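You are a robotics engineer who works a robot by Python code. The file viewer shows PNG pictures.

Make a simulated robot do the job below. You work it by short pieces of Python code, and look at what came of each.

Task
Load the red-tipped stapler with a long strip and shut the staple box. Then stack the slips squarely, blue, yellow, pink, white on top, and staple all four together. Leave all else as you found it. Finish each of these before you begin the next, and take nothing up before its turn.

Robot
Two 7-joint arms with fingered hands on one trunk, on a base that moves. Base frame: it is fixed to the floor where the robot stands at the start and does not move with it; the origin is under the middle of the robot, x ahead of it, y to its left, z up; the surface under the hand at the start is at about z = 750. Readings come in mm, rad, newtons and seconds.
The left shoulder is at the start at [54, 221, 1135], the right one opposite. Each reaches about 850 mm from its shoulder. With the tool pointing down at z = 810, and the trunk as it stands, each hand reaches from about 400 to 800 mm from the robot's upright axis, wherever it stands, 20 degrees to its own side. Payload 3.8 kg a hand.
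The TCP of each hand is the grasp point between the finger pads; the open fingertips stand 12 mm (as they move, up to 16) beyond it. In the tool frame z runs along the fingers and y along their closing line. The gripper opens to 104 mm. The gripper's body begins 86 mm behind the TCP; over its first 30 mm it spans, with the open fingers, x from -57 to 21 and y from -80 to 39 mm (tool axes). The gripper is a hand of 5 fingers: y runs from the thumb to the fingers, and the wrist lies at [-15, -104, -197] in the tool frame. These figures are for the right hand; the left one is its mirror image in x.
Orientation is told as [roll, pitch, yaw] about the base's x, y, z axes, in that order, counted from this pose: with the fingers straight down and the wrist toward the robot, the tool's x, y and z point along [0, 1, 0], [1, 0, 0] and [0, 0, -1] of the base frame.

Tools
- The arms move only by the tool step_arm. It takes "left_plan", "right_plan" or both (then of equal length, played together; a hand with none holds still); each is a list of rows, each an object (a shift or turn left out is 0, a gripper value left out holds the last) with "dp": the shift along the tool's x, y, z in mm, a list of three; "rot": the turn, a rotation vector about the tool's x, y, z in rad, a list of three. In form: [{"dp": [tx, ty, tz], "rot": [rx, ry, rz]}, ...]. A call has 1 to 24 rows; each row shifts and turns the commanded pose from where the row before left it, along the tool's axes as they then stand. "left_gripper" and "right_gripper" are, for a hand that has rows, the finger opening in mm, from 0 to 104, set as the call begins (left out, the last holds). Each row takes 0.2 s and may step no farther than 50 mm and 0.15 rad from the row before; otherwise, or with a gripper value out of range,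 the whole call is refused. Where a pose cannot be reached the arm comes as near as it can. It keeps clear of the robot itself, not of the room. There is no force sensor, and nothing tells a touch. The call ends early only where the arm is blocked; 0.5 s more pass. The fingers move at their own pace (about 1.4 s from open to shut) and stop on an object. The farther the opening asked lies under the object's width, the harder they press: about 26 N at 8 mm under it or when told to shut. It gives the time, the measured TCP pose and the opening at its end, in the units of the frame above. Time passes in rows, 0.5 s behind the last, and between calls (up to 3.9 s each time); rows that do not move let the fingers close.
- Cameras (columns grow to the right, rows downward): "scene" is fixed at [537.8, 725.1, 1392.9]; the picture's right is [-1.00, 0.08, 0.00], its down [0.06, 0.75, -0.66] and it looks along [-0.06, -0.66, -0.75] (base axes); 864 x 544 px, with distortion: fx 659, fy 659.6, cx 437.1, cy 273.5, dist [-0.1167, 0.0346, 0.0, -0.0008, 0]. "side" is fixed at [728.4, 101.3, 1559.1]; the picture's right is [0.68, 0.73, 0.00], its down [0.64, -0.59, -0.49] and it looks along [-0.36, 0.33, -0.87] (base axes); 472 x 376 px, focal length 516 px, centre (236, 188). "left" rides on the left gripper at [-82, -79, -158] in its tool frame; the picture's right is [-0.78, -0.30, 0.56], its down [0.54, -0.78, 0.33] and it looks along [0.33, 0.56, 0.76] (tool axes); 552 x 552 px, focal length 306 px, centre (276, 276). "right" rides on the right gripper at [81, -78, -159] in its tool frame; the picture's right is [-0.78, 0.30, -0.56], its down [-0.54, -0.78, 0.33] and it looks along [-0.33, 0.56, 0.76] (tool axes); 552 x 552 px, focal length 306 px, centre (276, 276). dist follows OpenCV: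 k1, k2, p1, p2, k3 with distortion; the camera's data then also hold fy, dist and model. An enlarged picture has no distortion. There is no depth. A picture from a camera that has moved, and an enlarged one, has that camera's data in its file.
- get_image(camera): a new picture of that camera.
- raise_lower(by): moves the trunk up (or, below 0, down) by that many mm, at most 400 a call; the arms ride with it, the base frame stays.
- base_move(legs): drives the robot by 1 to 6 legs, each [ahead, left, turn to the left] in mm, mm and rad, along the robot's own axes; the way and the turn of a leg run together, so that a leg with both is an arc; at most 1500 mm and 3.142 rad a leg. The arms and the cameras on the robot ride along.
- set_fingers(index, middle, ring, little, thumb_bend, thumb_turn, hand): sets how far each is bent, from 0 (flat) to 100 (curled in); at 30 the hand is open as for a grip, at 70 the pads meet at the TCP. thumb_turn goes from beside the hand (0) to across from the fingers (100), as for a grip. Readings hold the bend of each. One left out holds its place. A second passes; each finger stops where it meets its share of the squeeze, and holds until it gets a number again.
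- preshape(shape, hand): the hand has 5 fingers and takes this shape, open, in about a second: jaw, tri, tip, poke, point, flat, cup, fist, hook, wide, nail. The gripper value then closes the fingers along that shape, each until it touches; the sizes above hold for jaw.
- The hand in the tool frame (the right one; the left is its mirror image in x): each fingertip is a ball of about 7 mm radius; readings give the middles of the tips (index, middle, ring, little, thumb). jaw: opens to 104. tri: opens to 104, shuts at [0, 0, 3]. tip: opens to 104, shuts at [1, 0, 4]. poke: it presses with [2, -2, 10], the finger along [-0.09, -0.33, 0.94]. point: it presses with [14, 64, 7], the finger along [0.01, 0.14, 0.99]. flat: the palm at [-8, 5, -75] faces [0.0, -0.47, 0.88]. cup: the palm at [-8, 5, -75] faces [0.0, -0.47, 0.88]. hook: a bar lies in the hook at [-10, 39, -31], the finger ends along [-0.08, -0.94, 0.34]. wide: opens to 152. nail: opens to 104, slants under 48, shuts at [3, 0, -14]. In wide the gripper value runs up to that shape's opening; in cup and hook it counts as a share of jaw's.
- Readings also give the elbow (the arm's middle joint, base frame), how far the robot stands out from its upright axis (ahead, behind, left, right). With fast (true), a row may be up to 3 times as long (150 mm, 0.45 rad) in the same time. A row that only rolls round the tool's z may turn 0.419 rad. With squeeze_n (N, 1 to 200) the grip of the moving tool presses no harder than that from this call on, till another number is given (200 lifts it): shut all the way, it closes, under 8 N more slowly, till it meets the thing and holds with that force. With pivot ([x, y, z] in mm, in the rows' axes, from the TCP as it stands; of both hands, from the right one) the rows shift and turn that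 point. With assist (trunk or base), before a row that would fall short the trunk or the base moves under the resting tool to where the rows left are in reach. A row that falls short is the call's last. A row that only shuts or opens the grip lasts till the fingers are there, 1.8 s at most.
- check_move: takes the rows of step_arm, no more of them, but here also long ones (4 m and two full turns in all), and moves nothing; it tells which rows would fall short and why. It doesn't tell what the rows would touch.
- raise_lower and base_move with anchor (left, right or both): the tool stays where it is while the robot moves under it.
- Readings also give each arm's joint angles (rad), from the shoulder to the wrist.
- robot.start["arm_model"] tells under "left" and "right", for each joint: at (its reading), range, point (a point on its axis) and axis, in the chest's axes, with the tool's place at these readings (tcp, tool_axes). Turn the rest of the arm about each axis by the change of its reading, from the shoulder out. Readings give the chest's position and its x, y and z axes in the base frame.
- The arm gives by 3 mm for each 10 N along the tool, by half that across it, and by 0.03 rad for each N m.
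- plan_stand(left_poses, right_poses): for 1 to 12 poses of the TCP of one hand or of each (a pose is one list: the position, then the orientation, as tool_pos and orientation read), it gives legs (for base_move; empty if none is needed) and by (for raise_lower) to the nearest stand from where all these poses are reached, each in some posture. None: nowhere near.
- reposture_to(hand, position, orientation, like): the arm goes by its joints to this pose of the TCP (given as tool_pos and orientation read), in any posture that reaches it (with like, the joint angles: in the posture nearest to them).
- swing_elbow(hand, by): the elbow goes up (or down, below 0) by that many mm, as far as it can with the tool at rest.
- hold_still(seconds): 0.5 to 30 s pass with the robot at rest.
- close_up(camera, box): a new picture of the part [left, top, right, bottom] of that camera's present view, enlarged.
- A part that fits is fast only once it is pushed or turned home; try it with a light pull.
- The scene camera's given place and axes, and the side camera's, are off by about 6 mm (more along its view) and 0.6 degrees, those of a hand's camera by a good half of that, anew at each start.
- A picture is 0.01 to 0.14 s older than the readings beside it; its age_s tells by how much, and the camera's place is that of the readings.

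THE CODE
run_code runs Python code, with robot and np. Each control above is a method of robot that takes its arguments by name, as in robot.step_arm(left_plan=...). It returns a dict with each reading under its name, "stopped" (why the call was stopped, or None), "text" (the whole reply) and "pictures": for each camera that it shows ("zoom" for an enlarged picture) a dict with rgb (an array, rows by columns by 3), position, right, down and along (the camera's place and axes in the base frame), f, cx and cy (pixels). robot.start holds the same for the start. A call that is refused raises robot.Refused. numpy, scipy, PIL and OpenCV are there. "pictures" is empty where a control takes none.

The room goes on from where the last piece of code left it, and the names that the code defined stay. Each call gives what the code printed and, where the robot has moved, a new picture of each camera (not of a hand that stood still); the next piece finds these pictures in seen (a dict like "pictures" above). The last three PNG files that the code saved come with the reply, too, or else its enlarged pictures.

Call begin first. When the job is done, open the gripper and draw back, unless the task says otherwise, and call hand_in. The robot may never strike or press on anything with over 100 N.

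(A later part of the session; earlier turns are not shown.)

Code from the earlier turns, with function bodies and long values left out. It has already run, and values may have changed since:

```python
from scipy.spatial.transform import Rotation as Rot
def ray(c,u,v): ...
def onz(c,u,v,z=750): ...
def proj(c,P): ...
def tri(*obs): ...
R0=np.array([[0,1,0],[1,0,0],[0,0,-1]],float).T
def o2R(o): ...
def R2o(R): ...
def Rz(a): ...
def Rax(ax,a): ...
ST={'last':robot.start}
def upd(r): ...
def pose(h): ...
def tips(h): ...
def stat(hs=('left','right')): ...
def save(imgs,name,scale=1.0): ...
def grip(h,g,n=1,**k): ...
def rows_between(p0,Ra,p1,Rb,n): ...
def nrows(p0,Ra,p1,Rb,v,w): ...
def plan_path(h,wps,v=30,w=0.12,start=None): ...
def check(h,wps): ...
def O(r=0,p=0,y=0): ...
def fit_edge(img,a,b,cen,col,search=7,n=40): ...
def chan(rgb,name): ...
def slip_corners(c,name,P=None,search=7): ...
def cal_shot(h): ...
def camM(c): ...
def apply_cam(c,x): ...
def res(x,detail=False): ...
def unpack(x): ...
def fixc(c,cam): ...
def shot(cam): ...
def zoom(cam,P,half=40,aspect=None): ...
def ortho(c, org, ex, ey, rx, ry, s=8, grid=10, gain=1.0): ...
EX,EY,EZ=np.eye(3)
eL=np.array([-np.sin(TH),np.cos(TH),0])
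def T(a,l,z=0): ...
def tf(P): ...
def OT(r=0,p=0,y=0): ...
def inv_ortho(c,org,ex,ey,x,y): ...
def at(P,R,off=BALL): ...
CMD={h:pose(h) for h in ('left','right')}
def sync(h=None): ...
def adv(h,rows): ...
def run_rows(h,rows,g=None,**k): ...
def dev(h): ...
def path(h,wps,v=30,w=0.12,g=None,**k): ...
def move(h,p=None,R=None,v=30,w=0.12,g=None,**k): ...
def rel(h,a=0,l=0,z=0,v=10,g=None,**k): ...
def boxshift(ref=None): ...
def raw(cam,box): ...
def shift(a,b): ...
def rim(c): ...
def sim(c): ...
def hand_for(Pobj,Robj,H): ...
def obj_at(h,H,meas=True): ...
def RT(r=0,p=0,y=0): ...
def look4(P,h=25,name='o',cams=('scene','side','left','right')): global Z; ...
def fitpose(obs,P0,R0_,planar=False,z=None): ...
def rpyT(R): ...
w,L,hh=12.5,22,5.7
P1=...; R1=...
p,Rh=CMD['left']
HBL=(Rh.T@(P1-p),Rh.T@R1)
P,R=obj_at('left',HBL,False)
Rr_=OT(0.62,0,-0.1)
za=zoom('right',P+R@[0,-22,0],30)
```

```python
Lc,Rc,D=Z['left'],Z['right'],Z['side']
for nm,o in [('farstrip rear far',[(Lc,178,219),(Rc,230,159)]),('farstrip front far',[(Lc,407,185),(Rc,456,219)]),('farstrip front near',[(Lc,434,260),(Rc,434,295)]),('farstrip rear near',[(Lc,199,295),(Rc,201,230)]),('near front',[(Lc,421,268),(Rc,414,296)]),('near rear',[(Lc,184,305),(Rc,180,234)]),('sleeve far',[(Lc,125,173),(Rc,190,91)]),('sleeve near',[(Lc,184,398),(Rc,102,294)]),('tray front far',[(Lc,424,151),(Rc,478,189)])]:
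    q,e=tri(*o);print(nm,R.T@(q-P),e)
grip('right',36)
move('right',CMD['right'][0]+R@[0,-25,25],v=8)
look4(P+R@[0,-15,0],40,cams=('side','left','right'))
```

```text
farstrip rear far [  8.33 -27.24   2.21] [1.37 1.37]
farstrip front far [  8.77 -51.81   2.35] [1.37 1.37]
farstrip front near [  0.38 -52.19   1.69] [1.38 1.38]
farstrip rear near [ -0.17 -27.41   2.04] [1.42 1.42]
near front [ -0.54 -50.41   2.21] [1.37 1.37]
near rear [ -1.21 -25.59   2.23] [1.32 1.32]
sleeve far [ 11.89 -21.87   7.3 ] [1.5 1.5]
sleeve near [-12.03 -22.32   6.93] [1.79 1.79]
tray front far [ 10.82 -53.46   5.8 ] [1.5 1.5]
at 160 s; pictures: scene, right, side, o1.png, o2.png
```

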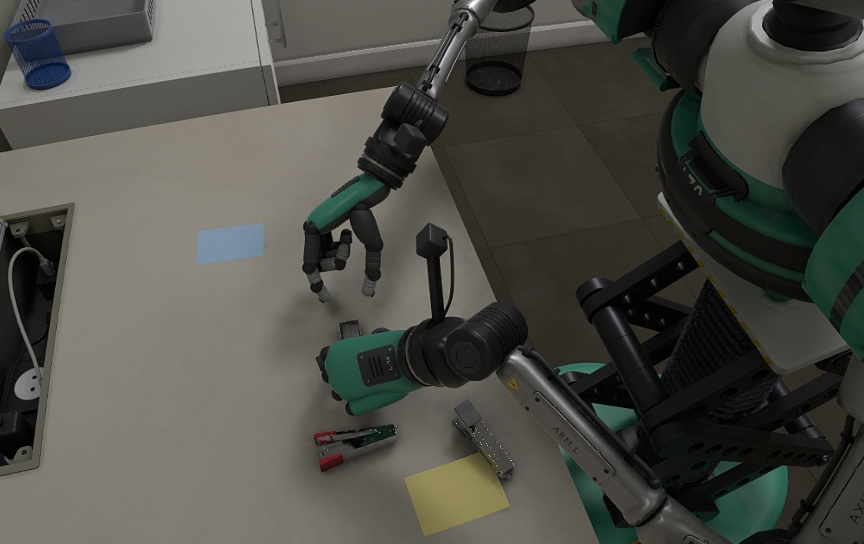

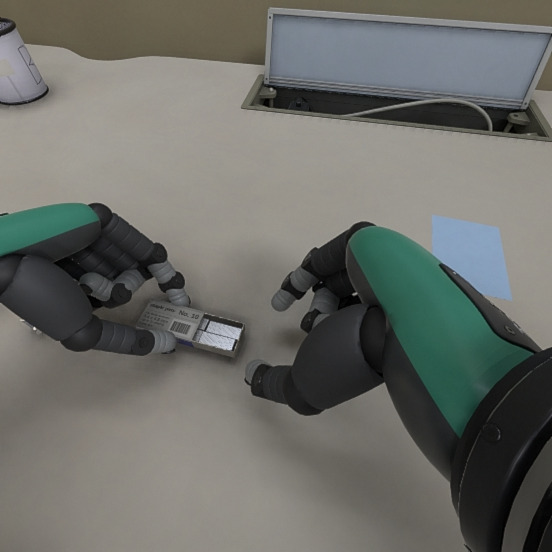

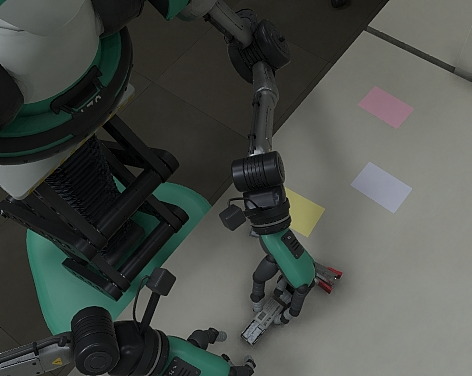

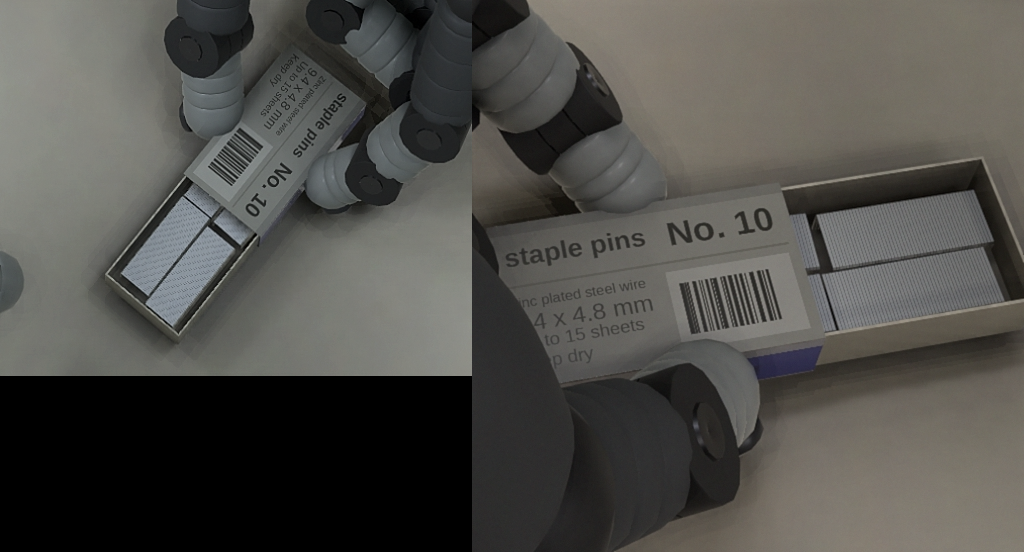

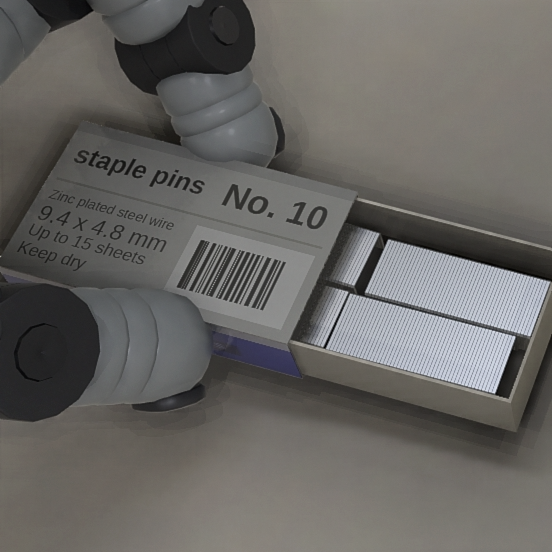

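```python
Lc,Rc,D=Z['left'],Z['right'],Z['side']
P1,R1,e=fitpose([(Lc,(w,-L,hh),307,184),(Lc,(-w,-L,hh),353,346),(Lc,(-w,-L,-hh),343,372),(Rc,(w,-L,hh),359,190),(Rc,(-w,-L,hh),288,342),(Rc,(-w,-L,-hh),303,378),(Rc,(w,L,hh),80,122),(D,(-w,-L,hh),183,173),(D,(w,-L,hh),259,237),(D,(-w,L,hh),294,47),(D,(w,L,hh),367,106)],P,R)
print(tf(P1),rpyT(R1),e)
p,Rh=CMD['left'];HBL=(Rh.T@(P1-p),Rh.T@R1)
Pho=T(200,-20,100);Rho=RT(-0.05,0.55,0)
G_R=np.array([[0,1,0],[0,0,1],[1,0,0]],float).T@Rax([0,1,0],0.3)
Rrh=Rho@G_R;print(rpyT(Rrh@R0.T),tf(Pho+Rrh@[-15,-104,-197]),tf(Pho+Rrh@[81,-78,-159]))
pl,Rlh=hand_for(Pho,Rho,HBL);print(tf(pl+Rlh@[15,-104,-197]),tf(pl+Rlh@[-82,-79,-158]))
print(check('left',[(pl,Rlh)]))
print(check('right',[(at(Pho+Rho@[-50,-30,0],Rrh),Rrh),(at(Pho+Rho@[-2,-15,0],Rrh),Rrh)]))
```

```text
[190.23 -37.44  10.49] [ 0.02 -0.02 -0.07] 1.4857042964896736
[ 0.22 -1.02  0.1 ] [ -9.06 -97.65 110.59] [  8.58   6.46 124.2 ]
[180.33 102.06 290.49] [229.84   6.78 295.53]
every row is in reach
left fingertips at the last pose, as now bent (base frame): [[616.0, 316.0, 846.0], [609.0, 357.0, 893.0], [599.0, 373.0, 892.0], [593.0, 383.0, 890.0], [589.0, 306.0, 864.0]]
every row is in reach
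right fingertips at the last pose, as now bent (base frame): [[615.0, 301.0, 872.0], [566.0, 267.0, 874.0], [565.0, 248.0, 873.0], [565.0, 235.0, 874.0], [588.0, 293.0, 829.0]]
at 160 s; pictures: scene, side
```

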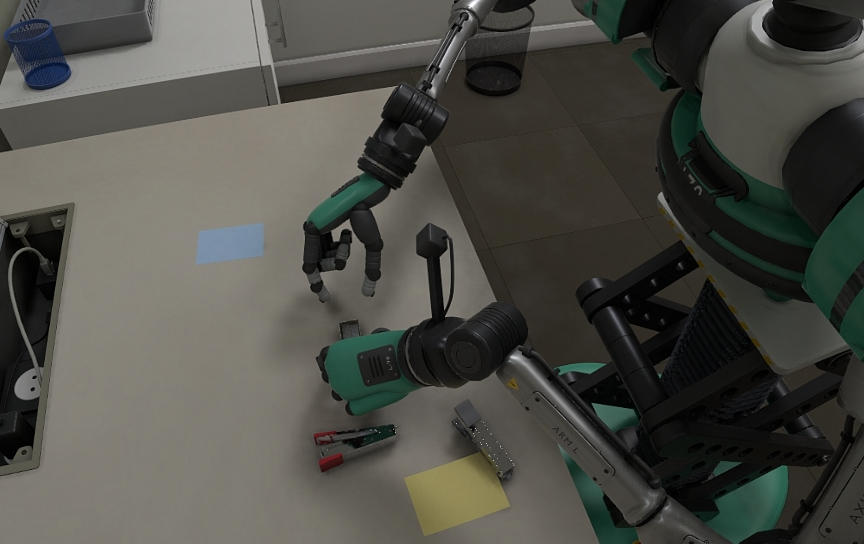

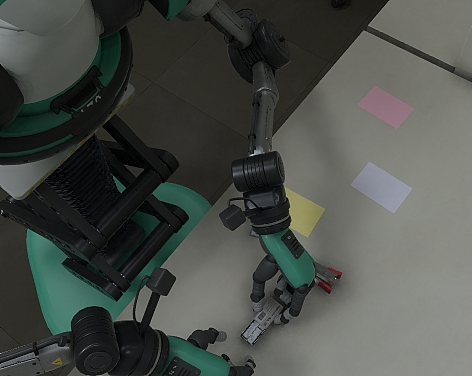

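```python
move('right',T(150,-120,120),OT(0.4,-0.4,0),v=25)
move('right',at(Pho+Rho@[-55,-35,0],Rrh),Rrh,v=20,g=32)
move('left',*hand_for(T(200,-20,100),RT(0,0,0),HBL),v=15)
move('left',pl,Rlh,v=10,w=0.07)
move('right',at(Pho+Rho@[-25,-17,0],Rrh),Rrh,v=8)
look4(Pho+Rho@[0,-15,0],40);stat()
```

```text
right off by [  9.5   -1.89 -23.4 ] [ 64.26 108.74 -16.32]
right off by [  9.96 -61.98 -34.18] [175.17 711.01  28.52]
right off by [ -6.   -57.85 -43.83] [175.29 713.    28.37]
left [602.8, 314.3, 854.5] [-0.59, 0.573, 0.346] gap 21.3 tip [62.0, 99.0, 100.0, 100.0, 62.0, 100.0] q [0.963, 0.319, -0.62, 1.822, 0.894, -1.7, 1.388] elb [321.1, 582.1, 873.4]
right [584.3, 232.1, 821.7] [0.463, -0.307, 0.146] gap 34.8 tip [57.0, 93.0, 95.0, 96.0, 57.0, 100.0] q [0.939, 1.197, -1.134, 2.435, 0.18, -0.899, 1.656] elb [353.5, -204.8, 976.3]
base [98.3, 236.3, 0.182] chest [136.2, 247.0, 1078.1] t 167.0
at 167 s; pictures: scene, right, left, side, o1.png, o2.png
```

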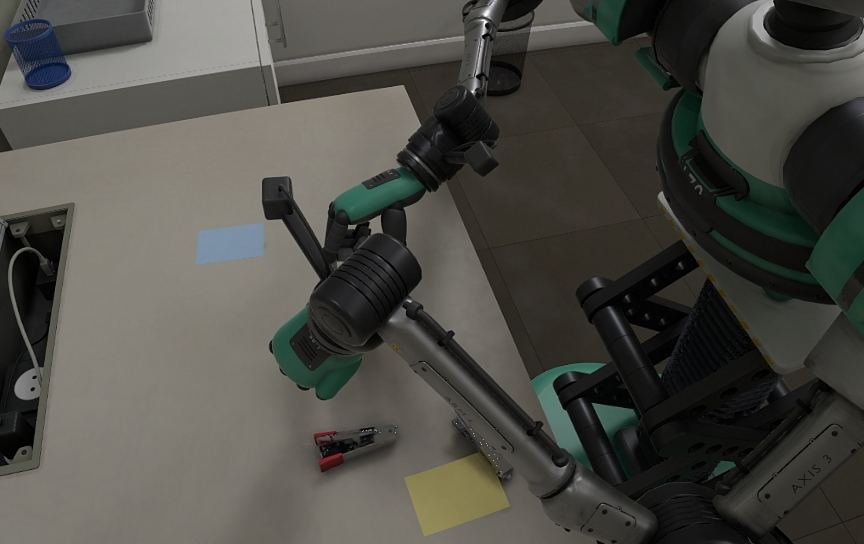

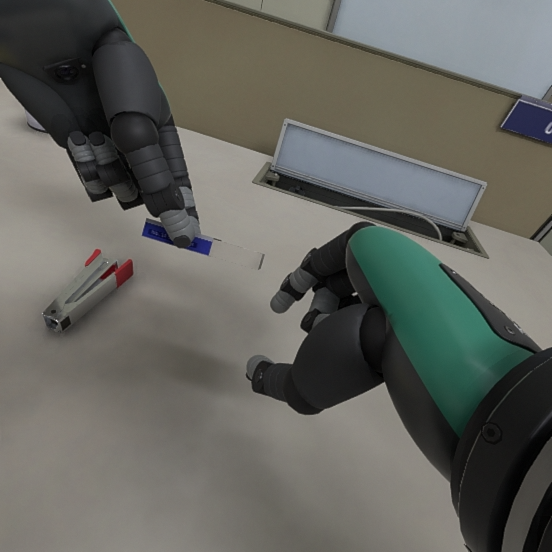

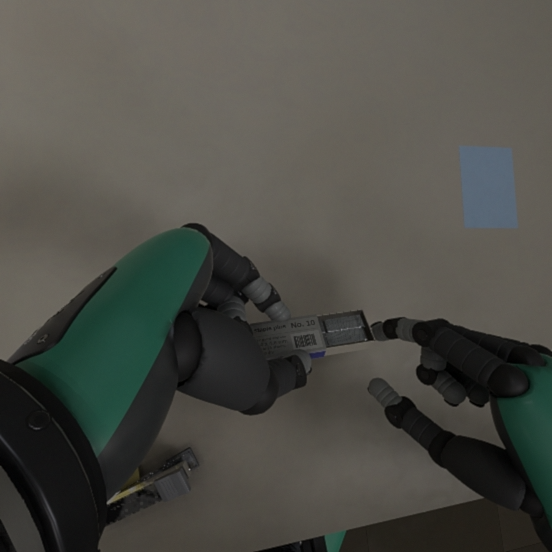

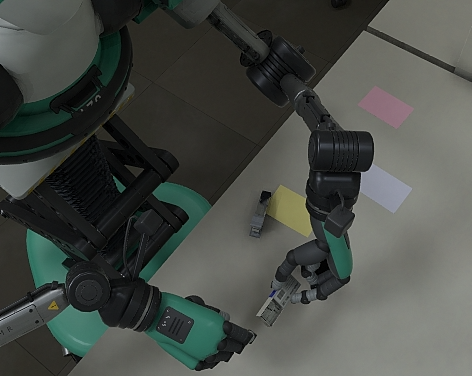

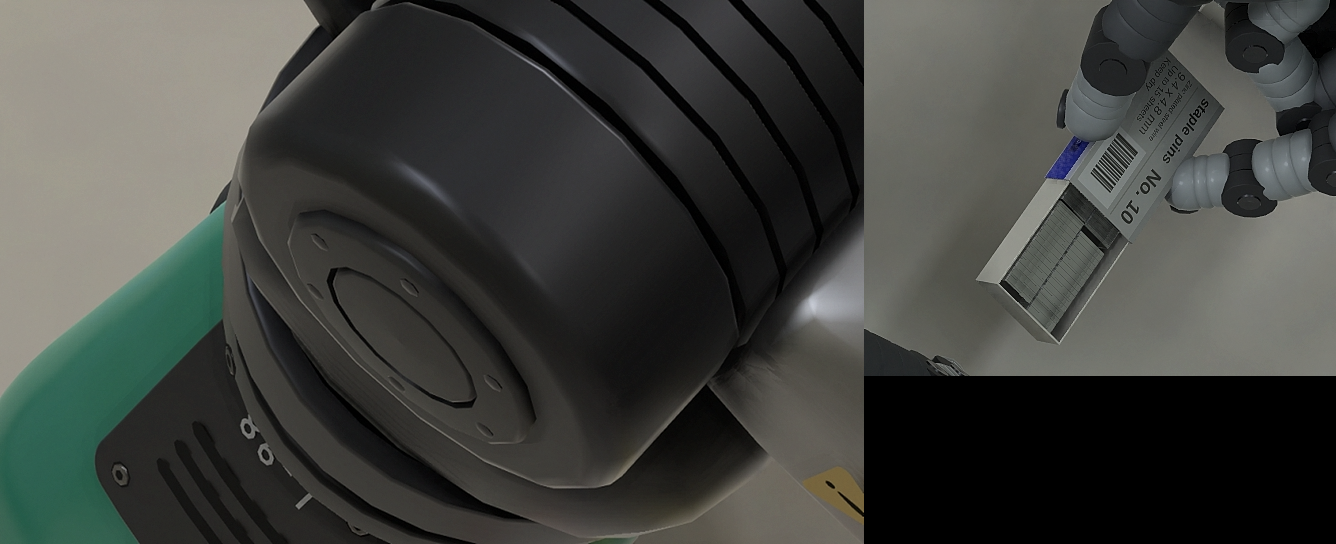

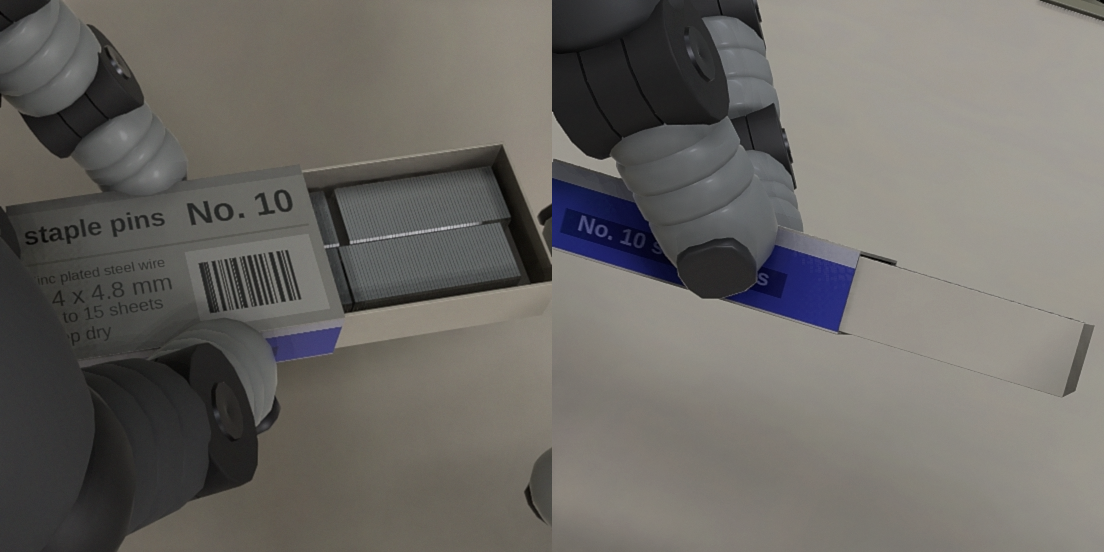

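```python
print(ST['last']['text'][:300])
class Short(Exception): pass
def precheck(plans):
    n=max(len(v) for v in plans.values())
    if n<=24:
        t=robot.check_move(**{h+'_plan':v for h,v in plans.items()})['text']
    else:
        t=robot.check_move(**{h+'_plan':merge(v) for h,v in plans.items()})['text']
    if 'every row is in reach' not in t: raise Short(t[:420])
def merge(rows):
    k=int(np.ceil(len(rows)/24));out=[]
    for i in range(0,len(rows),k):
        p=np.zeros(3);R=np.eye(3)
        for r in rows[i:i+k]: p=p+R@np.array(r.get('dp',[0,0,0]));R=R@Rot.from_rotvec(r.get('rot',[0,0,0])).as_matrix()
        out.append({'dp':p.tolist(),'rot':Rot.from_matrix(R).as_rotvec().tolist()})
    return out
def run_rows(h,rows,g=None,tol=6,pre=True,**k):
    if pre: precheck({h:rows})
    for i in range(0,len(rows),24):
        kw={h+'_plan':rows[i:i+24]}
        if g is not None and i==0: kw[h+'_gripper']=float(g)
        r=upd(robot.step_arm(**kw,**k))
        adv(h,rows[i:i+24]);d,a=dev(h)
        if r.get('stopped') or np.linalg.norm(d)>tol or np.linalg.norm(a)>tol*10:
            sync(h);raise Short('%s %s %s %s'%(h,d,a,r['text'][:400]))
    return r
sync('right')
move('right',CMD['right'][0]-40*eL+30*EZ,v=15)
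def base(legs,**k):
    r=upd(robot.base_move(legs=legs,**k));sync();return r
base([[-80,0,0]])
Pho=T(200,-20,100);pl,Rlh=hand_for(Pho,Rho,HBL)
move('right',at(Pho+Rho@[-55,-35,0],Rrh)-40*eL,Rrh,v=20)
move('left',pl,Rlh,v=12)
move('right',at(Pho+Rho@[-27,-17,0],Rrh),Rrh,v=10)
look4(Pho+Rho@[0,-15,0],40,cams=('side','left','right'));stat()
```

```text
time: 167.0
left_tool_pos: [602.8, 314.3, 854.5]
left_orientation: [-0.59, 0.573, 0.346]
left_finger_gap: 21.3
left_shape: tip
left_bend: [62.0, 99.0, 100.0, 100.0, 62.0, 100.0]
left_fingertips: [[-0.6, 17.2, 3.8], [7.6, -2.8, -55.7], [25.3, -5.7, -64.4], [37.3, -7.6, -67.8], [-0.7, -17.2, 3.2]]
lef
left [602.5, 313.8, 854.4] [-0.593, 0.568, 0.353] gap 21.3 tip [62.0, 99.0, 100.0, 100.0, 62.0, 100.0] q [1.121, 0.225, -0.618, 1.463, 0.892, -1.614, 1.222] elb [282.1, 546.6, 902.5]
right [577.3, 289.3, 866.6] [0.217, -1.022, 0.276] gap 34.8 tip [57.0, 93.0, 95.0, 96.0, 57.0, 100.0] q [0.806, 0.799, -1.171, 2.143, -0.862, -0.927, 1.73] elb [298.6, -142.2, 887.4]
base [18.8, 222.4, 0.181] chest [57.7, 231.4, 1077.5] t 175.4
at 175 s; pictures: scene, right, side, o1.png, o2.png
```

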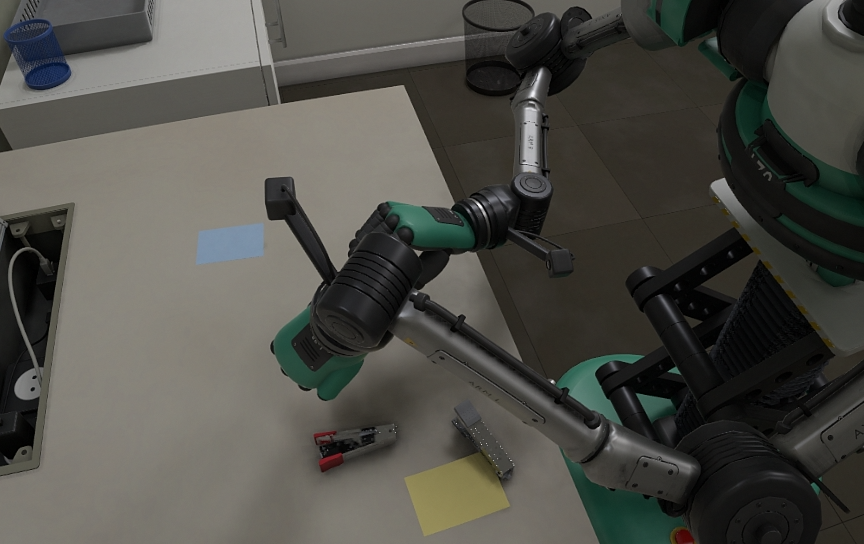

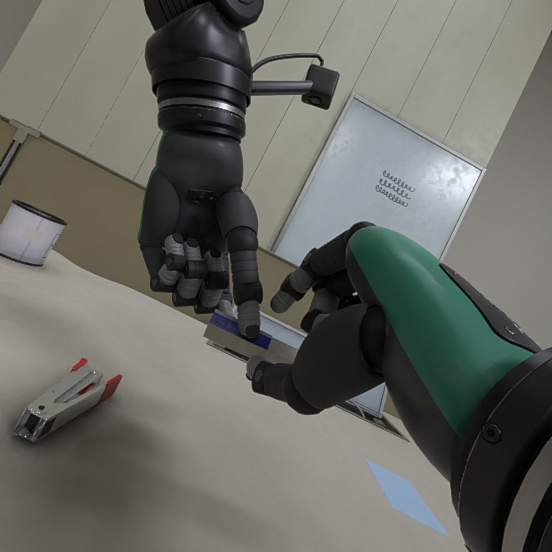

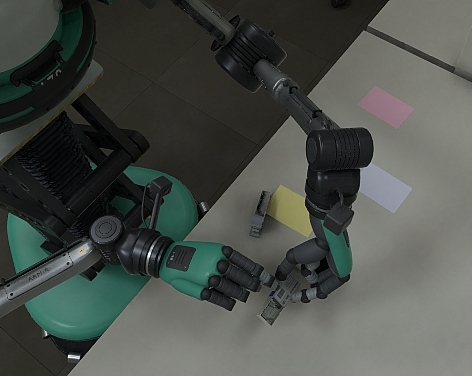

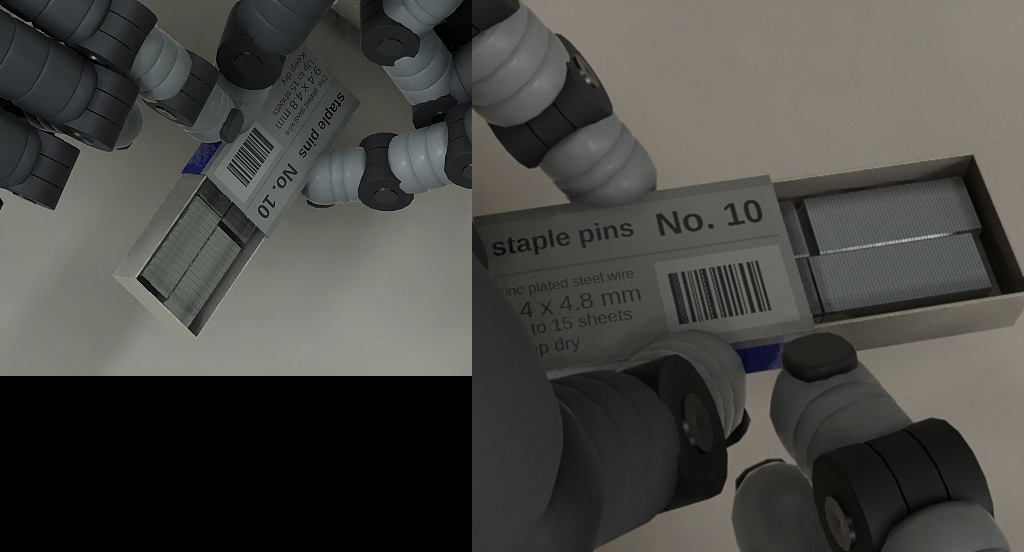

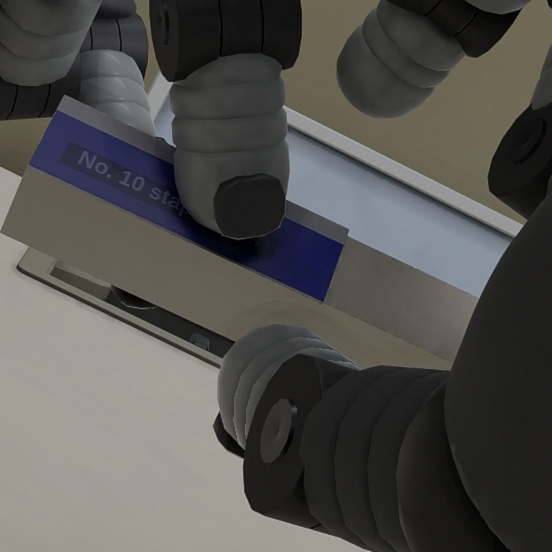

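```python
move('right',at(Pho+Rho@[-2,-16,0],Rrh),Rrh,v=5)
print([Rho.T@(t-Pho) for t in tips('right')[[0,4]]])
grip('right',0,squeeze_n=6);grip('right',0,n=3)
print([Rho.T@(t-Pho) for t in tips('right')[[0,4]]],ST['last']['right_finger_gap'])
look4(Pho+Rho@[0,-15,0],40,cams=('side','left','right'))
```

```text
[array([ -2.08, -16.27,  23.06]), array([ -2.04, -16.94, -23.54])]
[array([ -2.34, -15.36,   9.58]), array([ -4.07, -16.65, -12.02])] 9.8
at 180 s; pictures: scene, right, side, o1.png, o2.png
```

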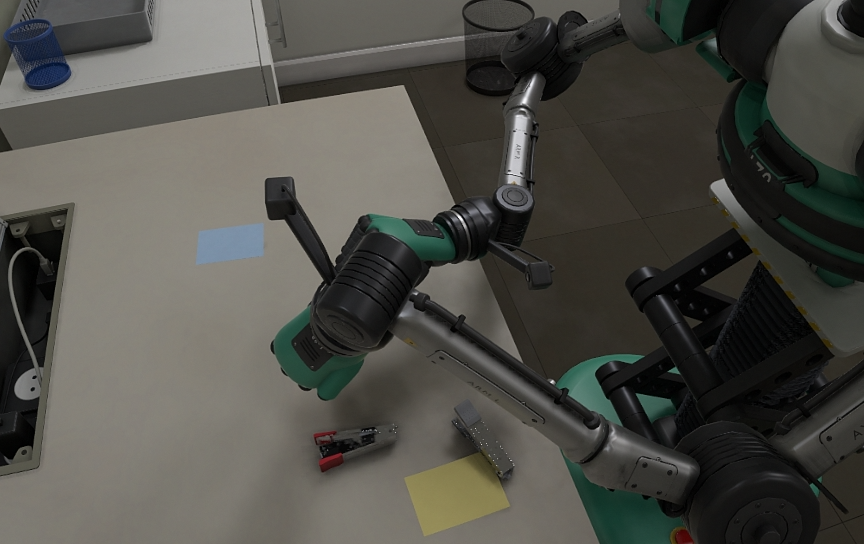

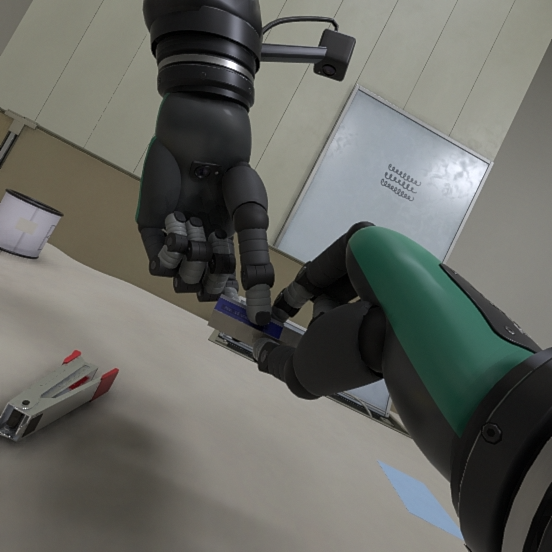

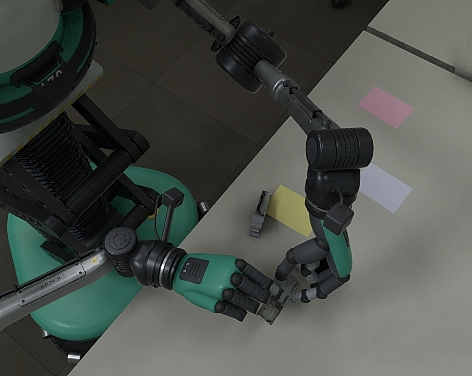

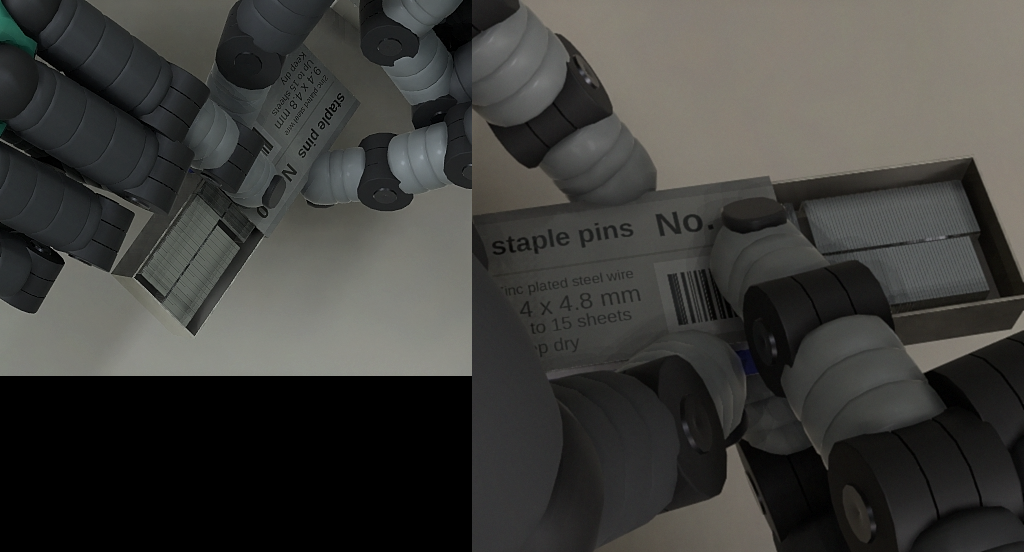

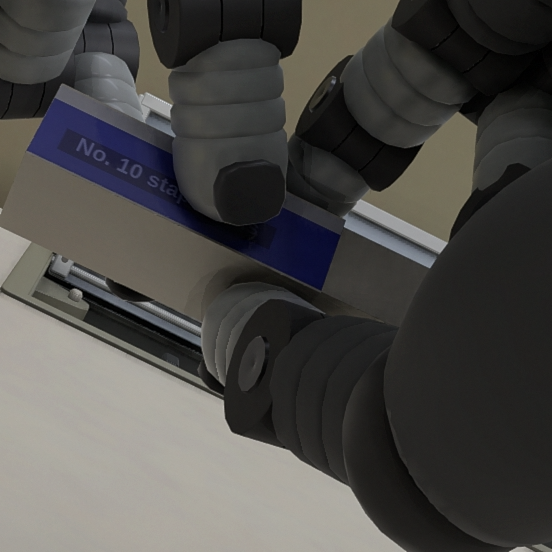

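```python
grip('right',0,squeeze_n=10)
grip('left',36)
move('left',CMD['left'][0]+Rho@[0,40,15],v=8)
move('left',T(170,170,130),OT(-0.5,0,-0.3),v=25)
p,Rh=CMD['right'];HB=(Rh.T@(Pho-p),Rh.T@Rho)
move('right',*hand_for(T(200,-20,45),RT(0,1.2,0),HB),v=8,w=0.06)
P,R=obj_at('right',HB,False)
look4(P+R@[0,-15,0],40)
```

```text
at 190 s; pictures: scene, right, left, side, o1.png, o2.png
```

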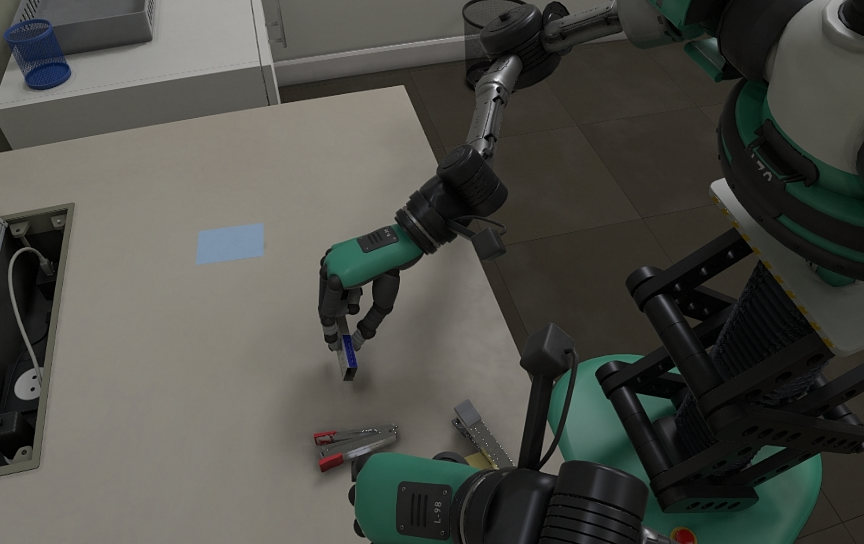

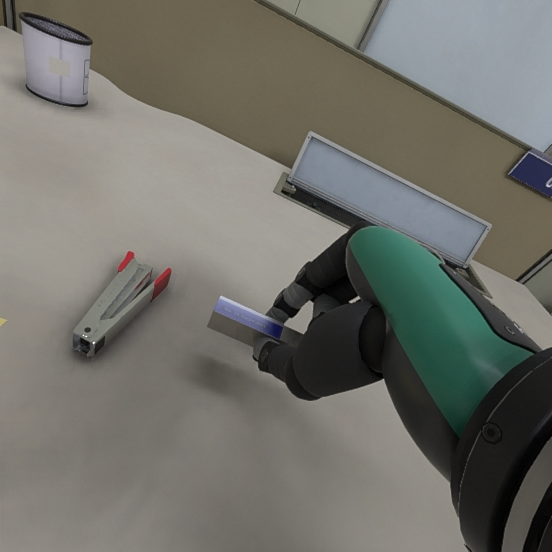

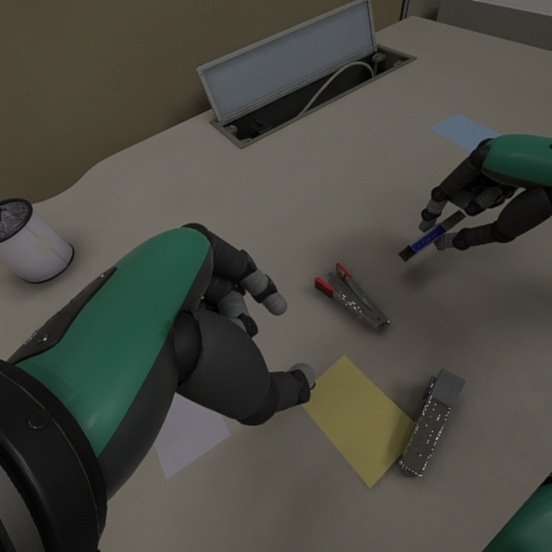

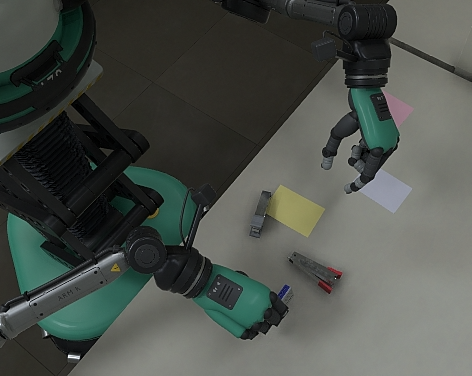

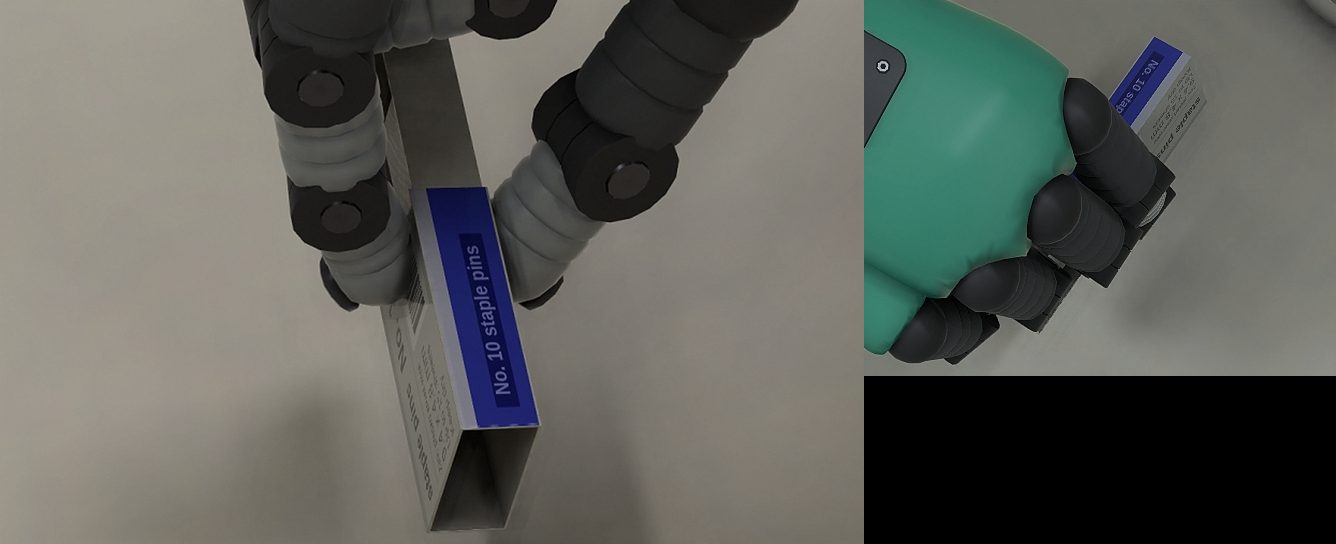

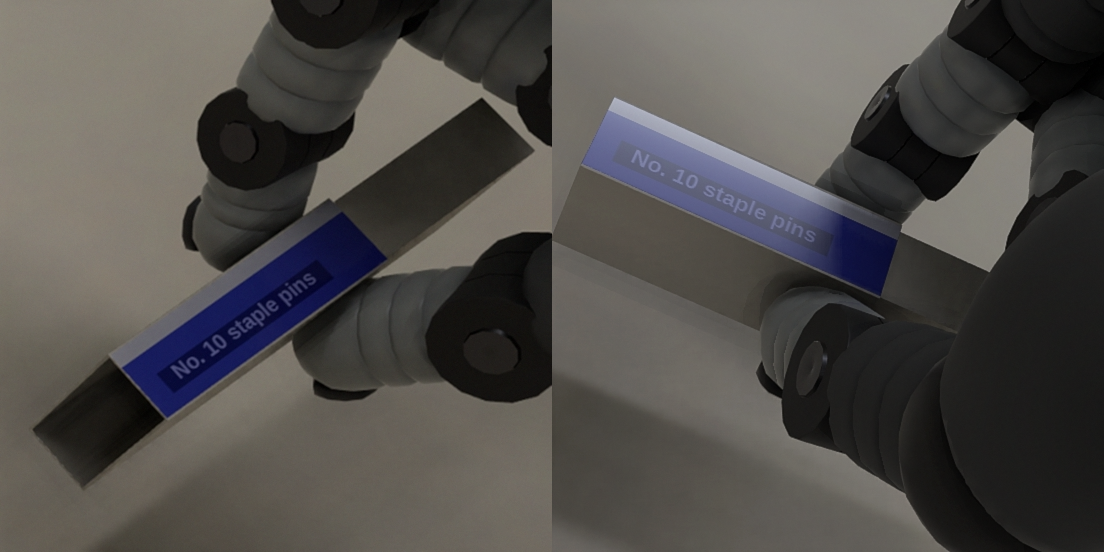

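```python
S,Lc,Rc=Z['scene'],Z['left'],Z['right']
P1,R1,e=fitpose([(S,(-w,L,hh),461,431),(S,(-w,L,-hh),540,426),(S,(w,L,hh),429,532),(S,(w,L,-hh),505,527),(S,(-w,-L,hh),412,188),(S,(-w,-L,-hh),486,187),(Lc,(-w,L,hh),109,355),(Lc,(-w,L,-hh),165,420),(Lc,(w,L,hh),32,430),(Lc,(w,L,-hh),84,489),(Lc,(-w,-L,hh),331,198),(Lc,(-w,-L,-hh),388,258),(Rc,(-w,L,hh),62,97),(Rc,(-w,L,-hh),28,166),(Rc,(-w,-L,hh),350,226),(Rc,(-w,-L,-hh),330,297)],P,R)
print(tf(P1),rpyT(R1),e)
p,Rh=CMD['right'];HB=(Rh.T@(P1-p),Rh.T@R1)
def tip_pose(th,zc=2.0,a=200,l=-20):
    Rb=RT(0,th,0);low=min((Rb@[w,0,s*hh])[2] for s in(-1,1))
    edge=Rb@[w,0,hh]
    Pc=T(a,l,zc)-edge*[1,1,0]-low*EZ
    return hand_for(Pc,Rb,HB)
move('left',T(290,60,90),OT(-0.3,0,-1.2),v=25)
move('right',*tip_pose(1.3,8),v=8,w=0.04)
move('right',*tip_pose(1.5,2),v=3,w=0.03)
move('right',*tip_pose(1.66,2),v=3,w=0.02)
look4(T(200,-50,10),35)
```

```text
[198.54 -18.53  44.76] [-0.01  1.29 -0.02] 0.9471138971761919
Traceback (most recent call last):
  File "code18", line 26, in move
    def move(h,p=None,R=None,v=30,w=0.12,g=None,**k): return path(h,[(p,R)],v,w,g,**k)
                                                             ~~~~^^^^^^^^^^^^^^^^^^^^^
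  File "code18", line 22, in path
    r=run_rows(h,plan_path(h,wps,v,w,CMD[h]),g,**k)
  File "code36", line 19, in run_rows
    if pre: precheck({h:rows})
            ~~~~~~~~^^^^^^^^^^
  File "code36", line 10, in precheck
    if 'every row is in reach' not in t: raise Short(t[:420])
                                         ^^^^^^^^^^^^^^^^^^^^
Short: left hand would fall short: row 8 (row 8: the arm is stretched; short by 5.0 mm and 0.017 rad; the last pose is in reach with the trunk moved by -150.0 mm; with assist the robot looks for a place from which the rows are in reach)
left fingertips at the last pose, as now bent (base frame): [[684.0, 386.0, 837.0], [688.0, 422.0, 884.0], [702.0, 435.0, 886.0], [713.0, 443.0, 889.0], [657.0, 429.0, 838.0]]
at 190 s; pictures: scene, side
```

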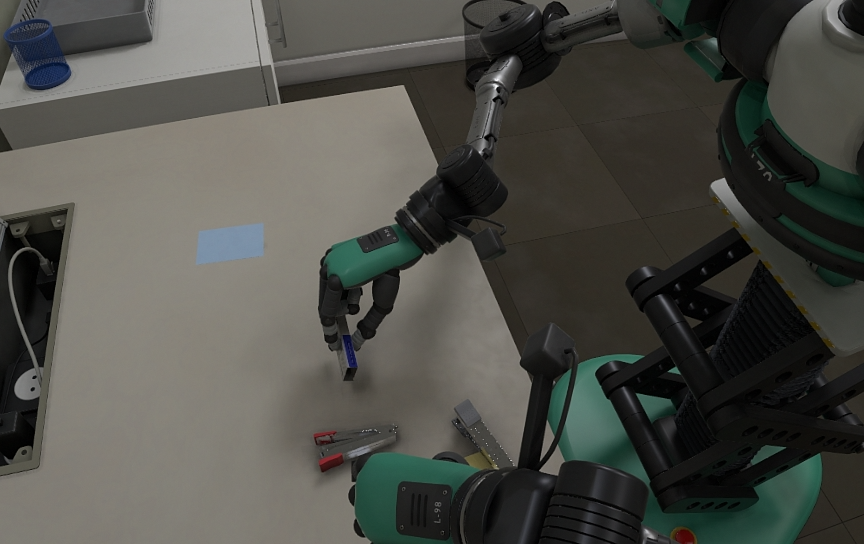

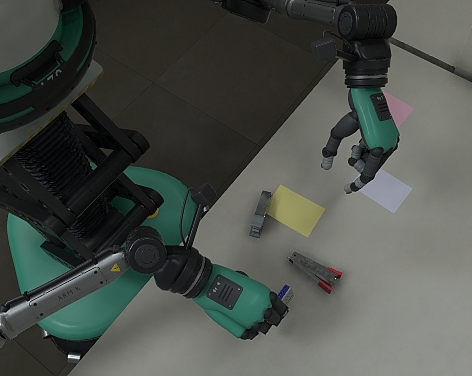

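```python
move('left',T(260,130,90),OT(-0.5,0,-1.0),v=25)
move('right',*tip_pose(1.3,8),v=8,w=0.04)
move('right',*tip_pose(1.5,2),v=3,w=0.03)
move('right',*tip_pose(1.66,2),v=3,w=0.02)
look4(T(200,-50,10),35,cams=('scene','side','left'))
```

```text
at 196 s; pictures: scene, right, left, side, o1.png, o2.png
```

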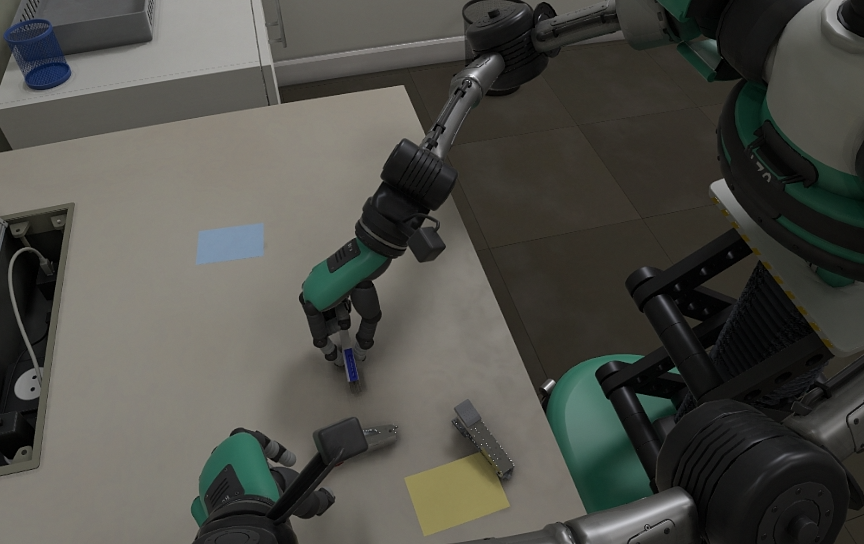

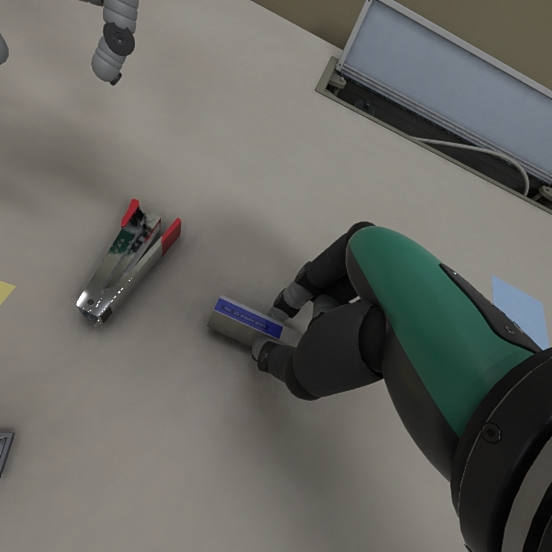

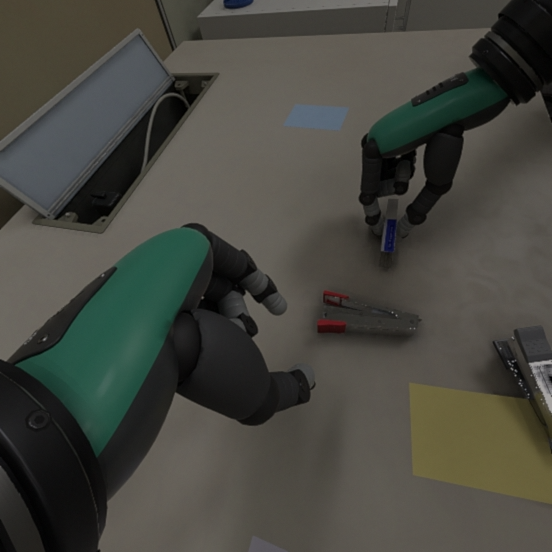

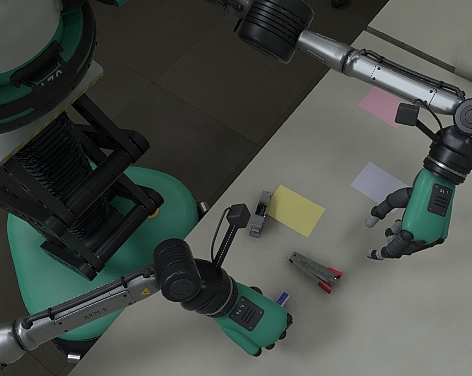

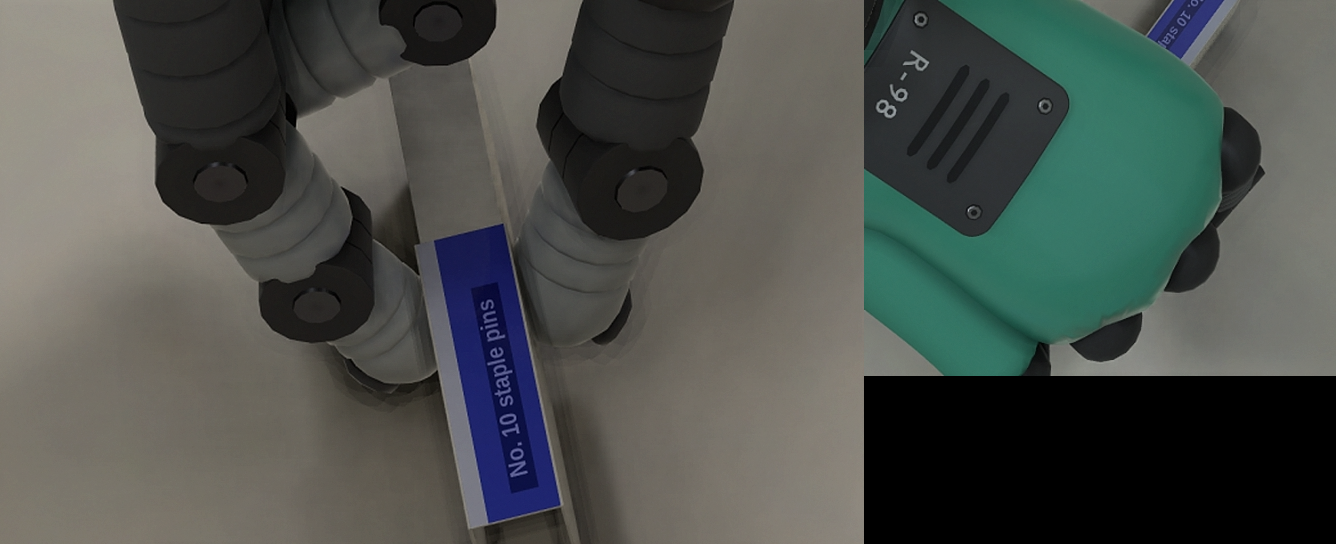

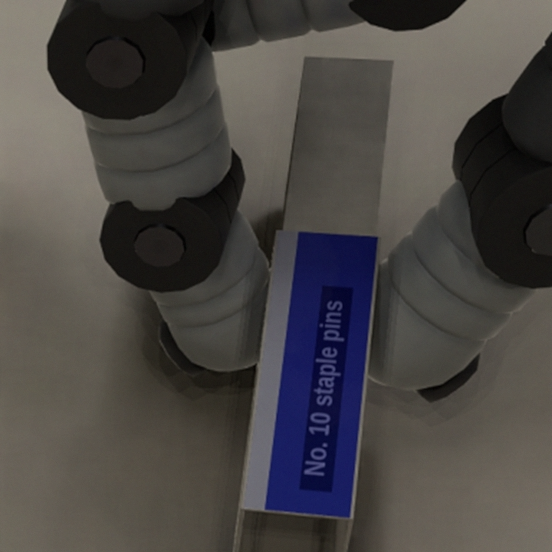

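```python
def tip_pose(th,zc=2.0,a=200,l=-20,yaw=0.6):
    Rb=RT(0,th,yaw);low=min((Rb@[w,0,s*hh])[2] for s in(-1,1))
    edge=Rb@[w,0,hh]
    Pc=T(a,l,zc)-edge*[1,1,0]-low*EZ
    return hand_for(Pc,Rb,HB)
move('left',T(150,250,140),OT(-0.3,0,-0.5),v=30)
move('right',*tip_pose(1.62,2.5,a=185,l=-40),v=3,w=0.05)
ims=[]
for th in (1.7,1.78):
    move('right',*tip_pose(th,2,a=185,l=-40),v=3,w=0.015)
    ims.append(zoom('scene',T(205,-70,10),30,1.1)['rgb']*1.3)
save(ims,'o1.png')
```

```text
at 205 s; pictures: scene, right, left, side, o1.png
```

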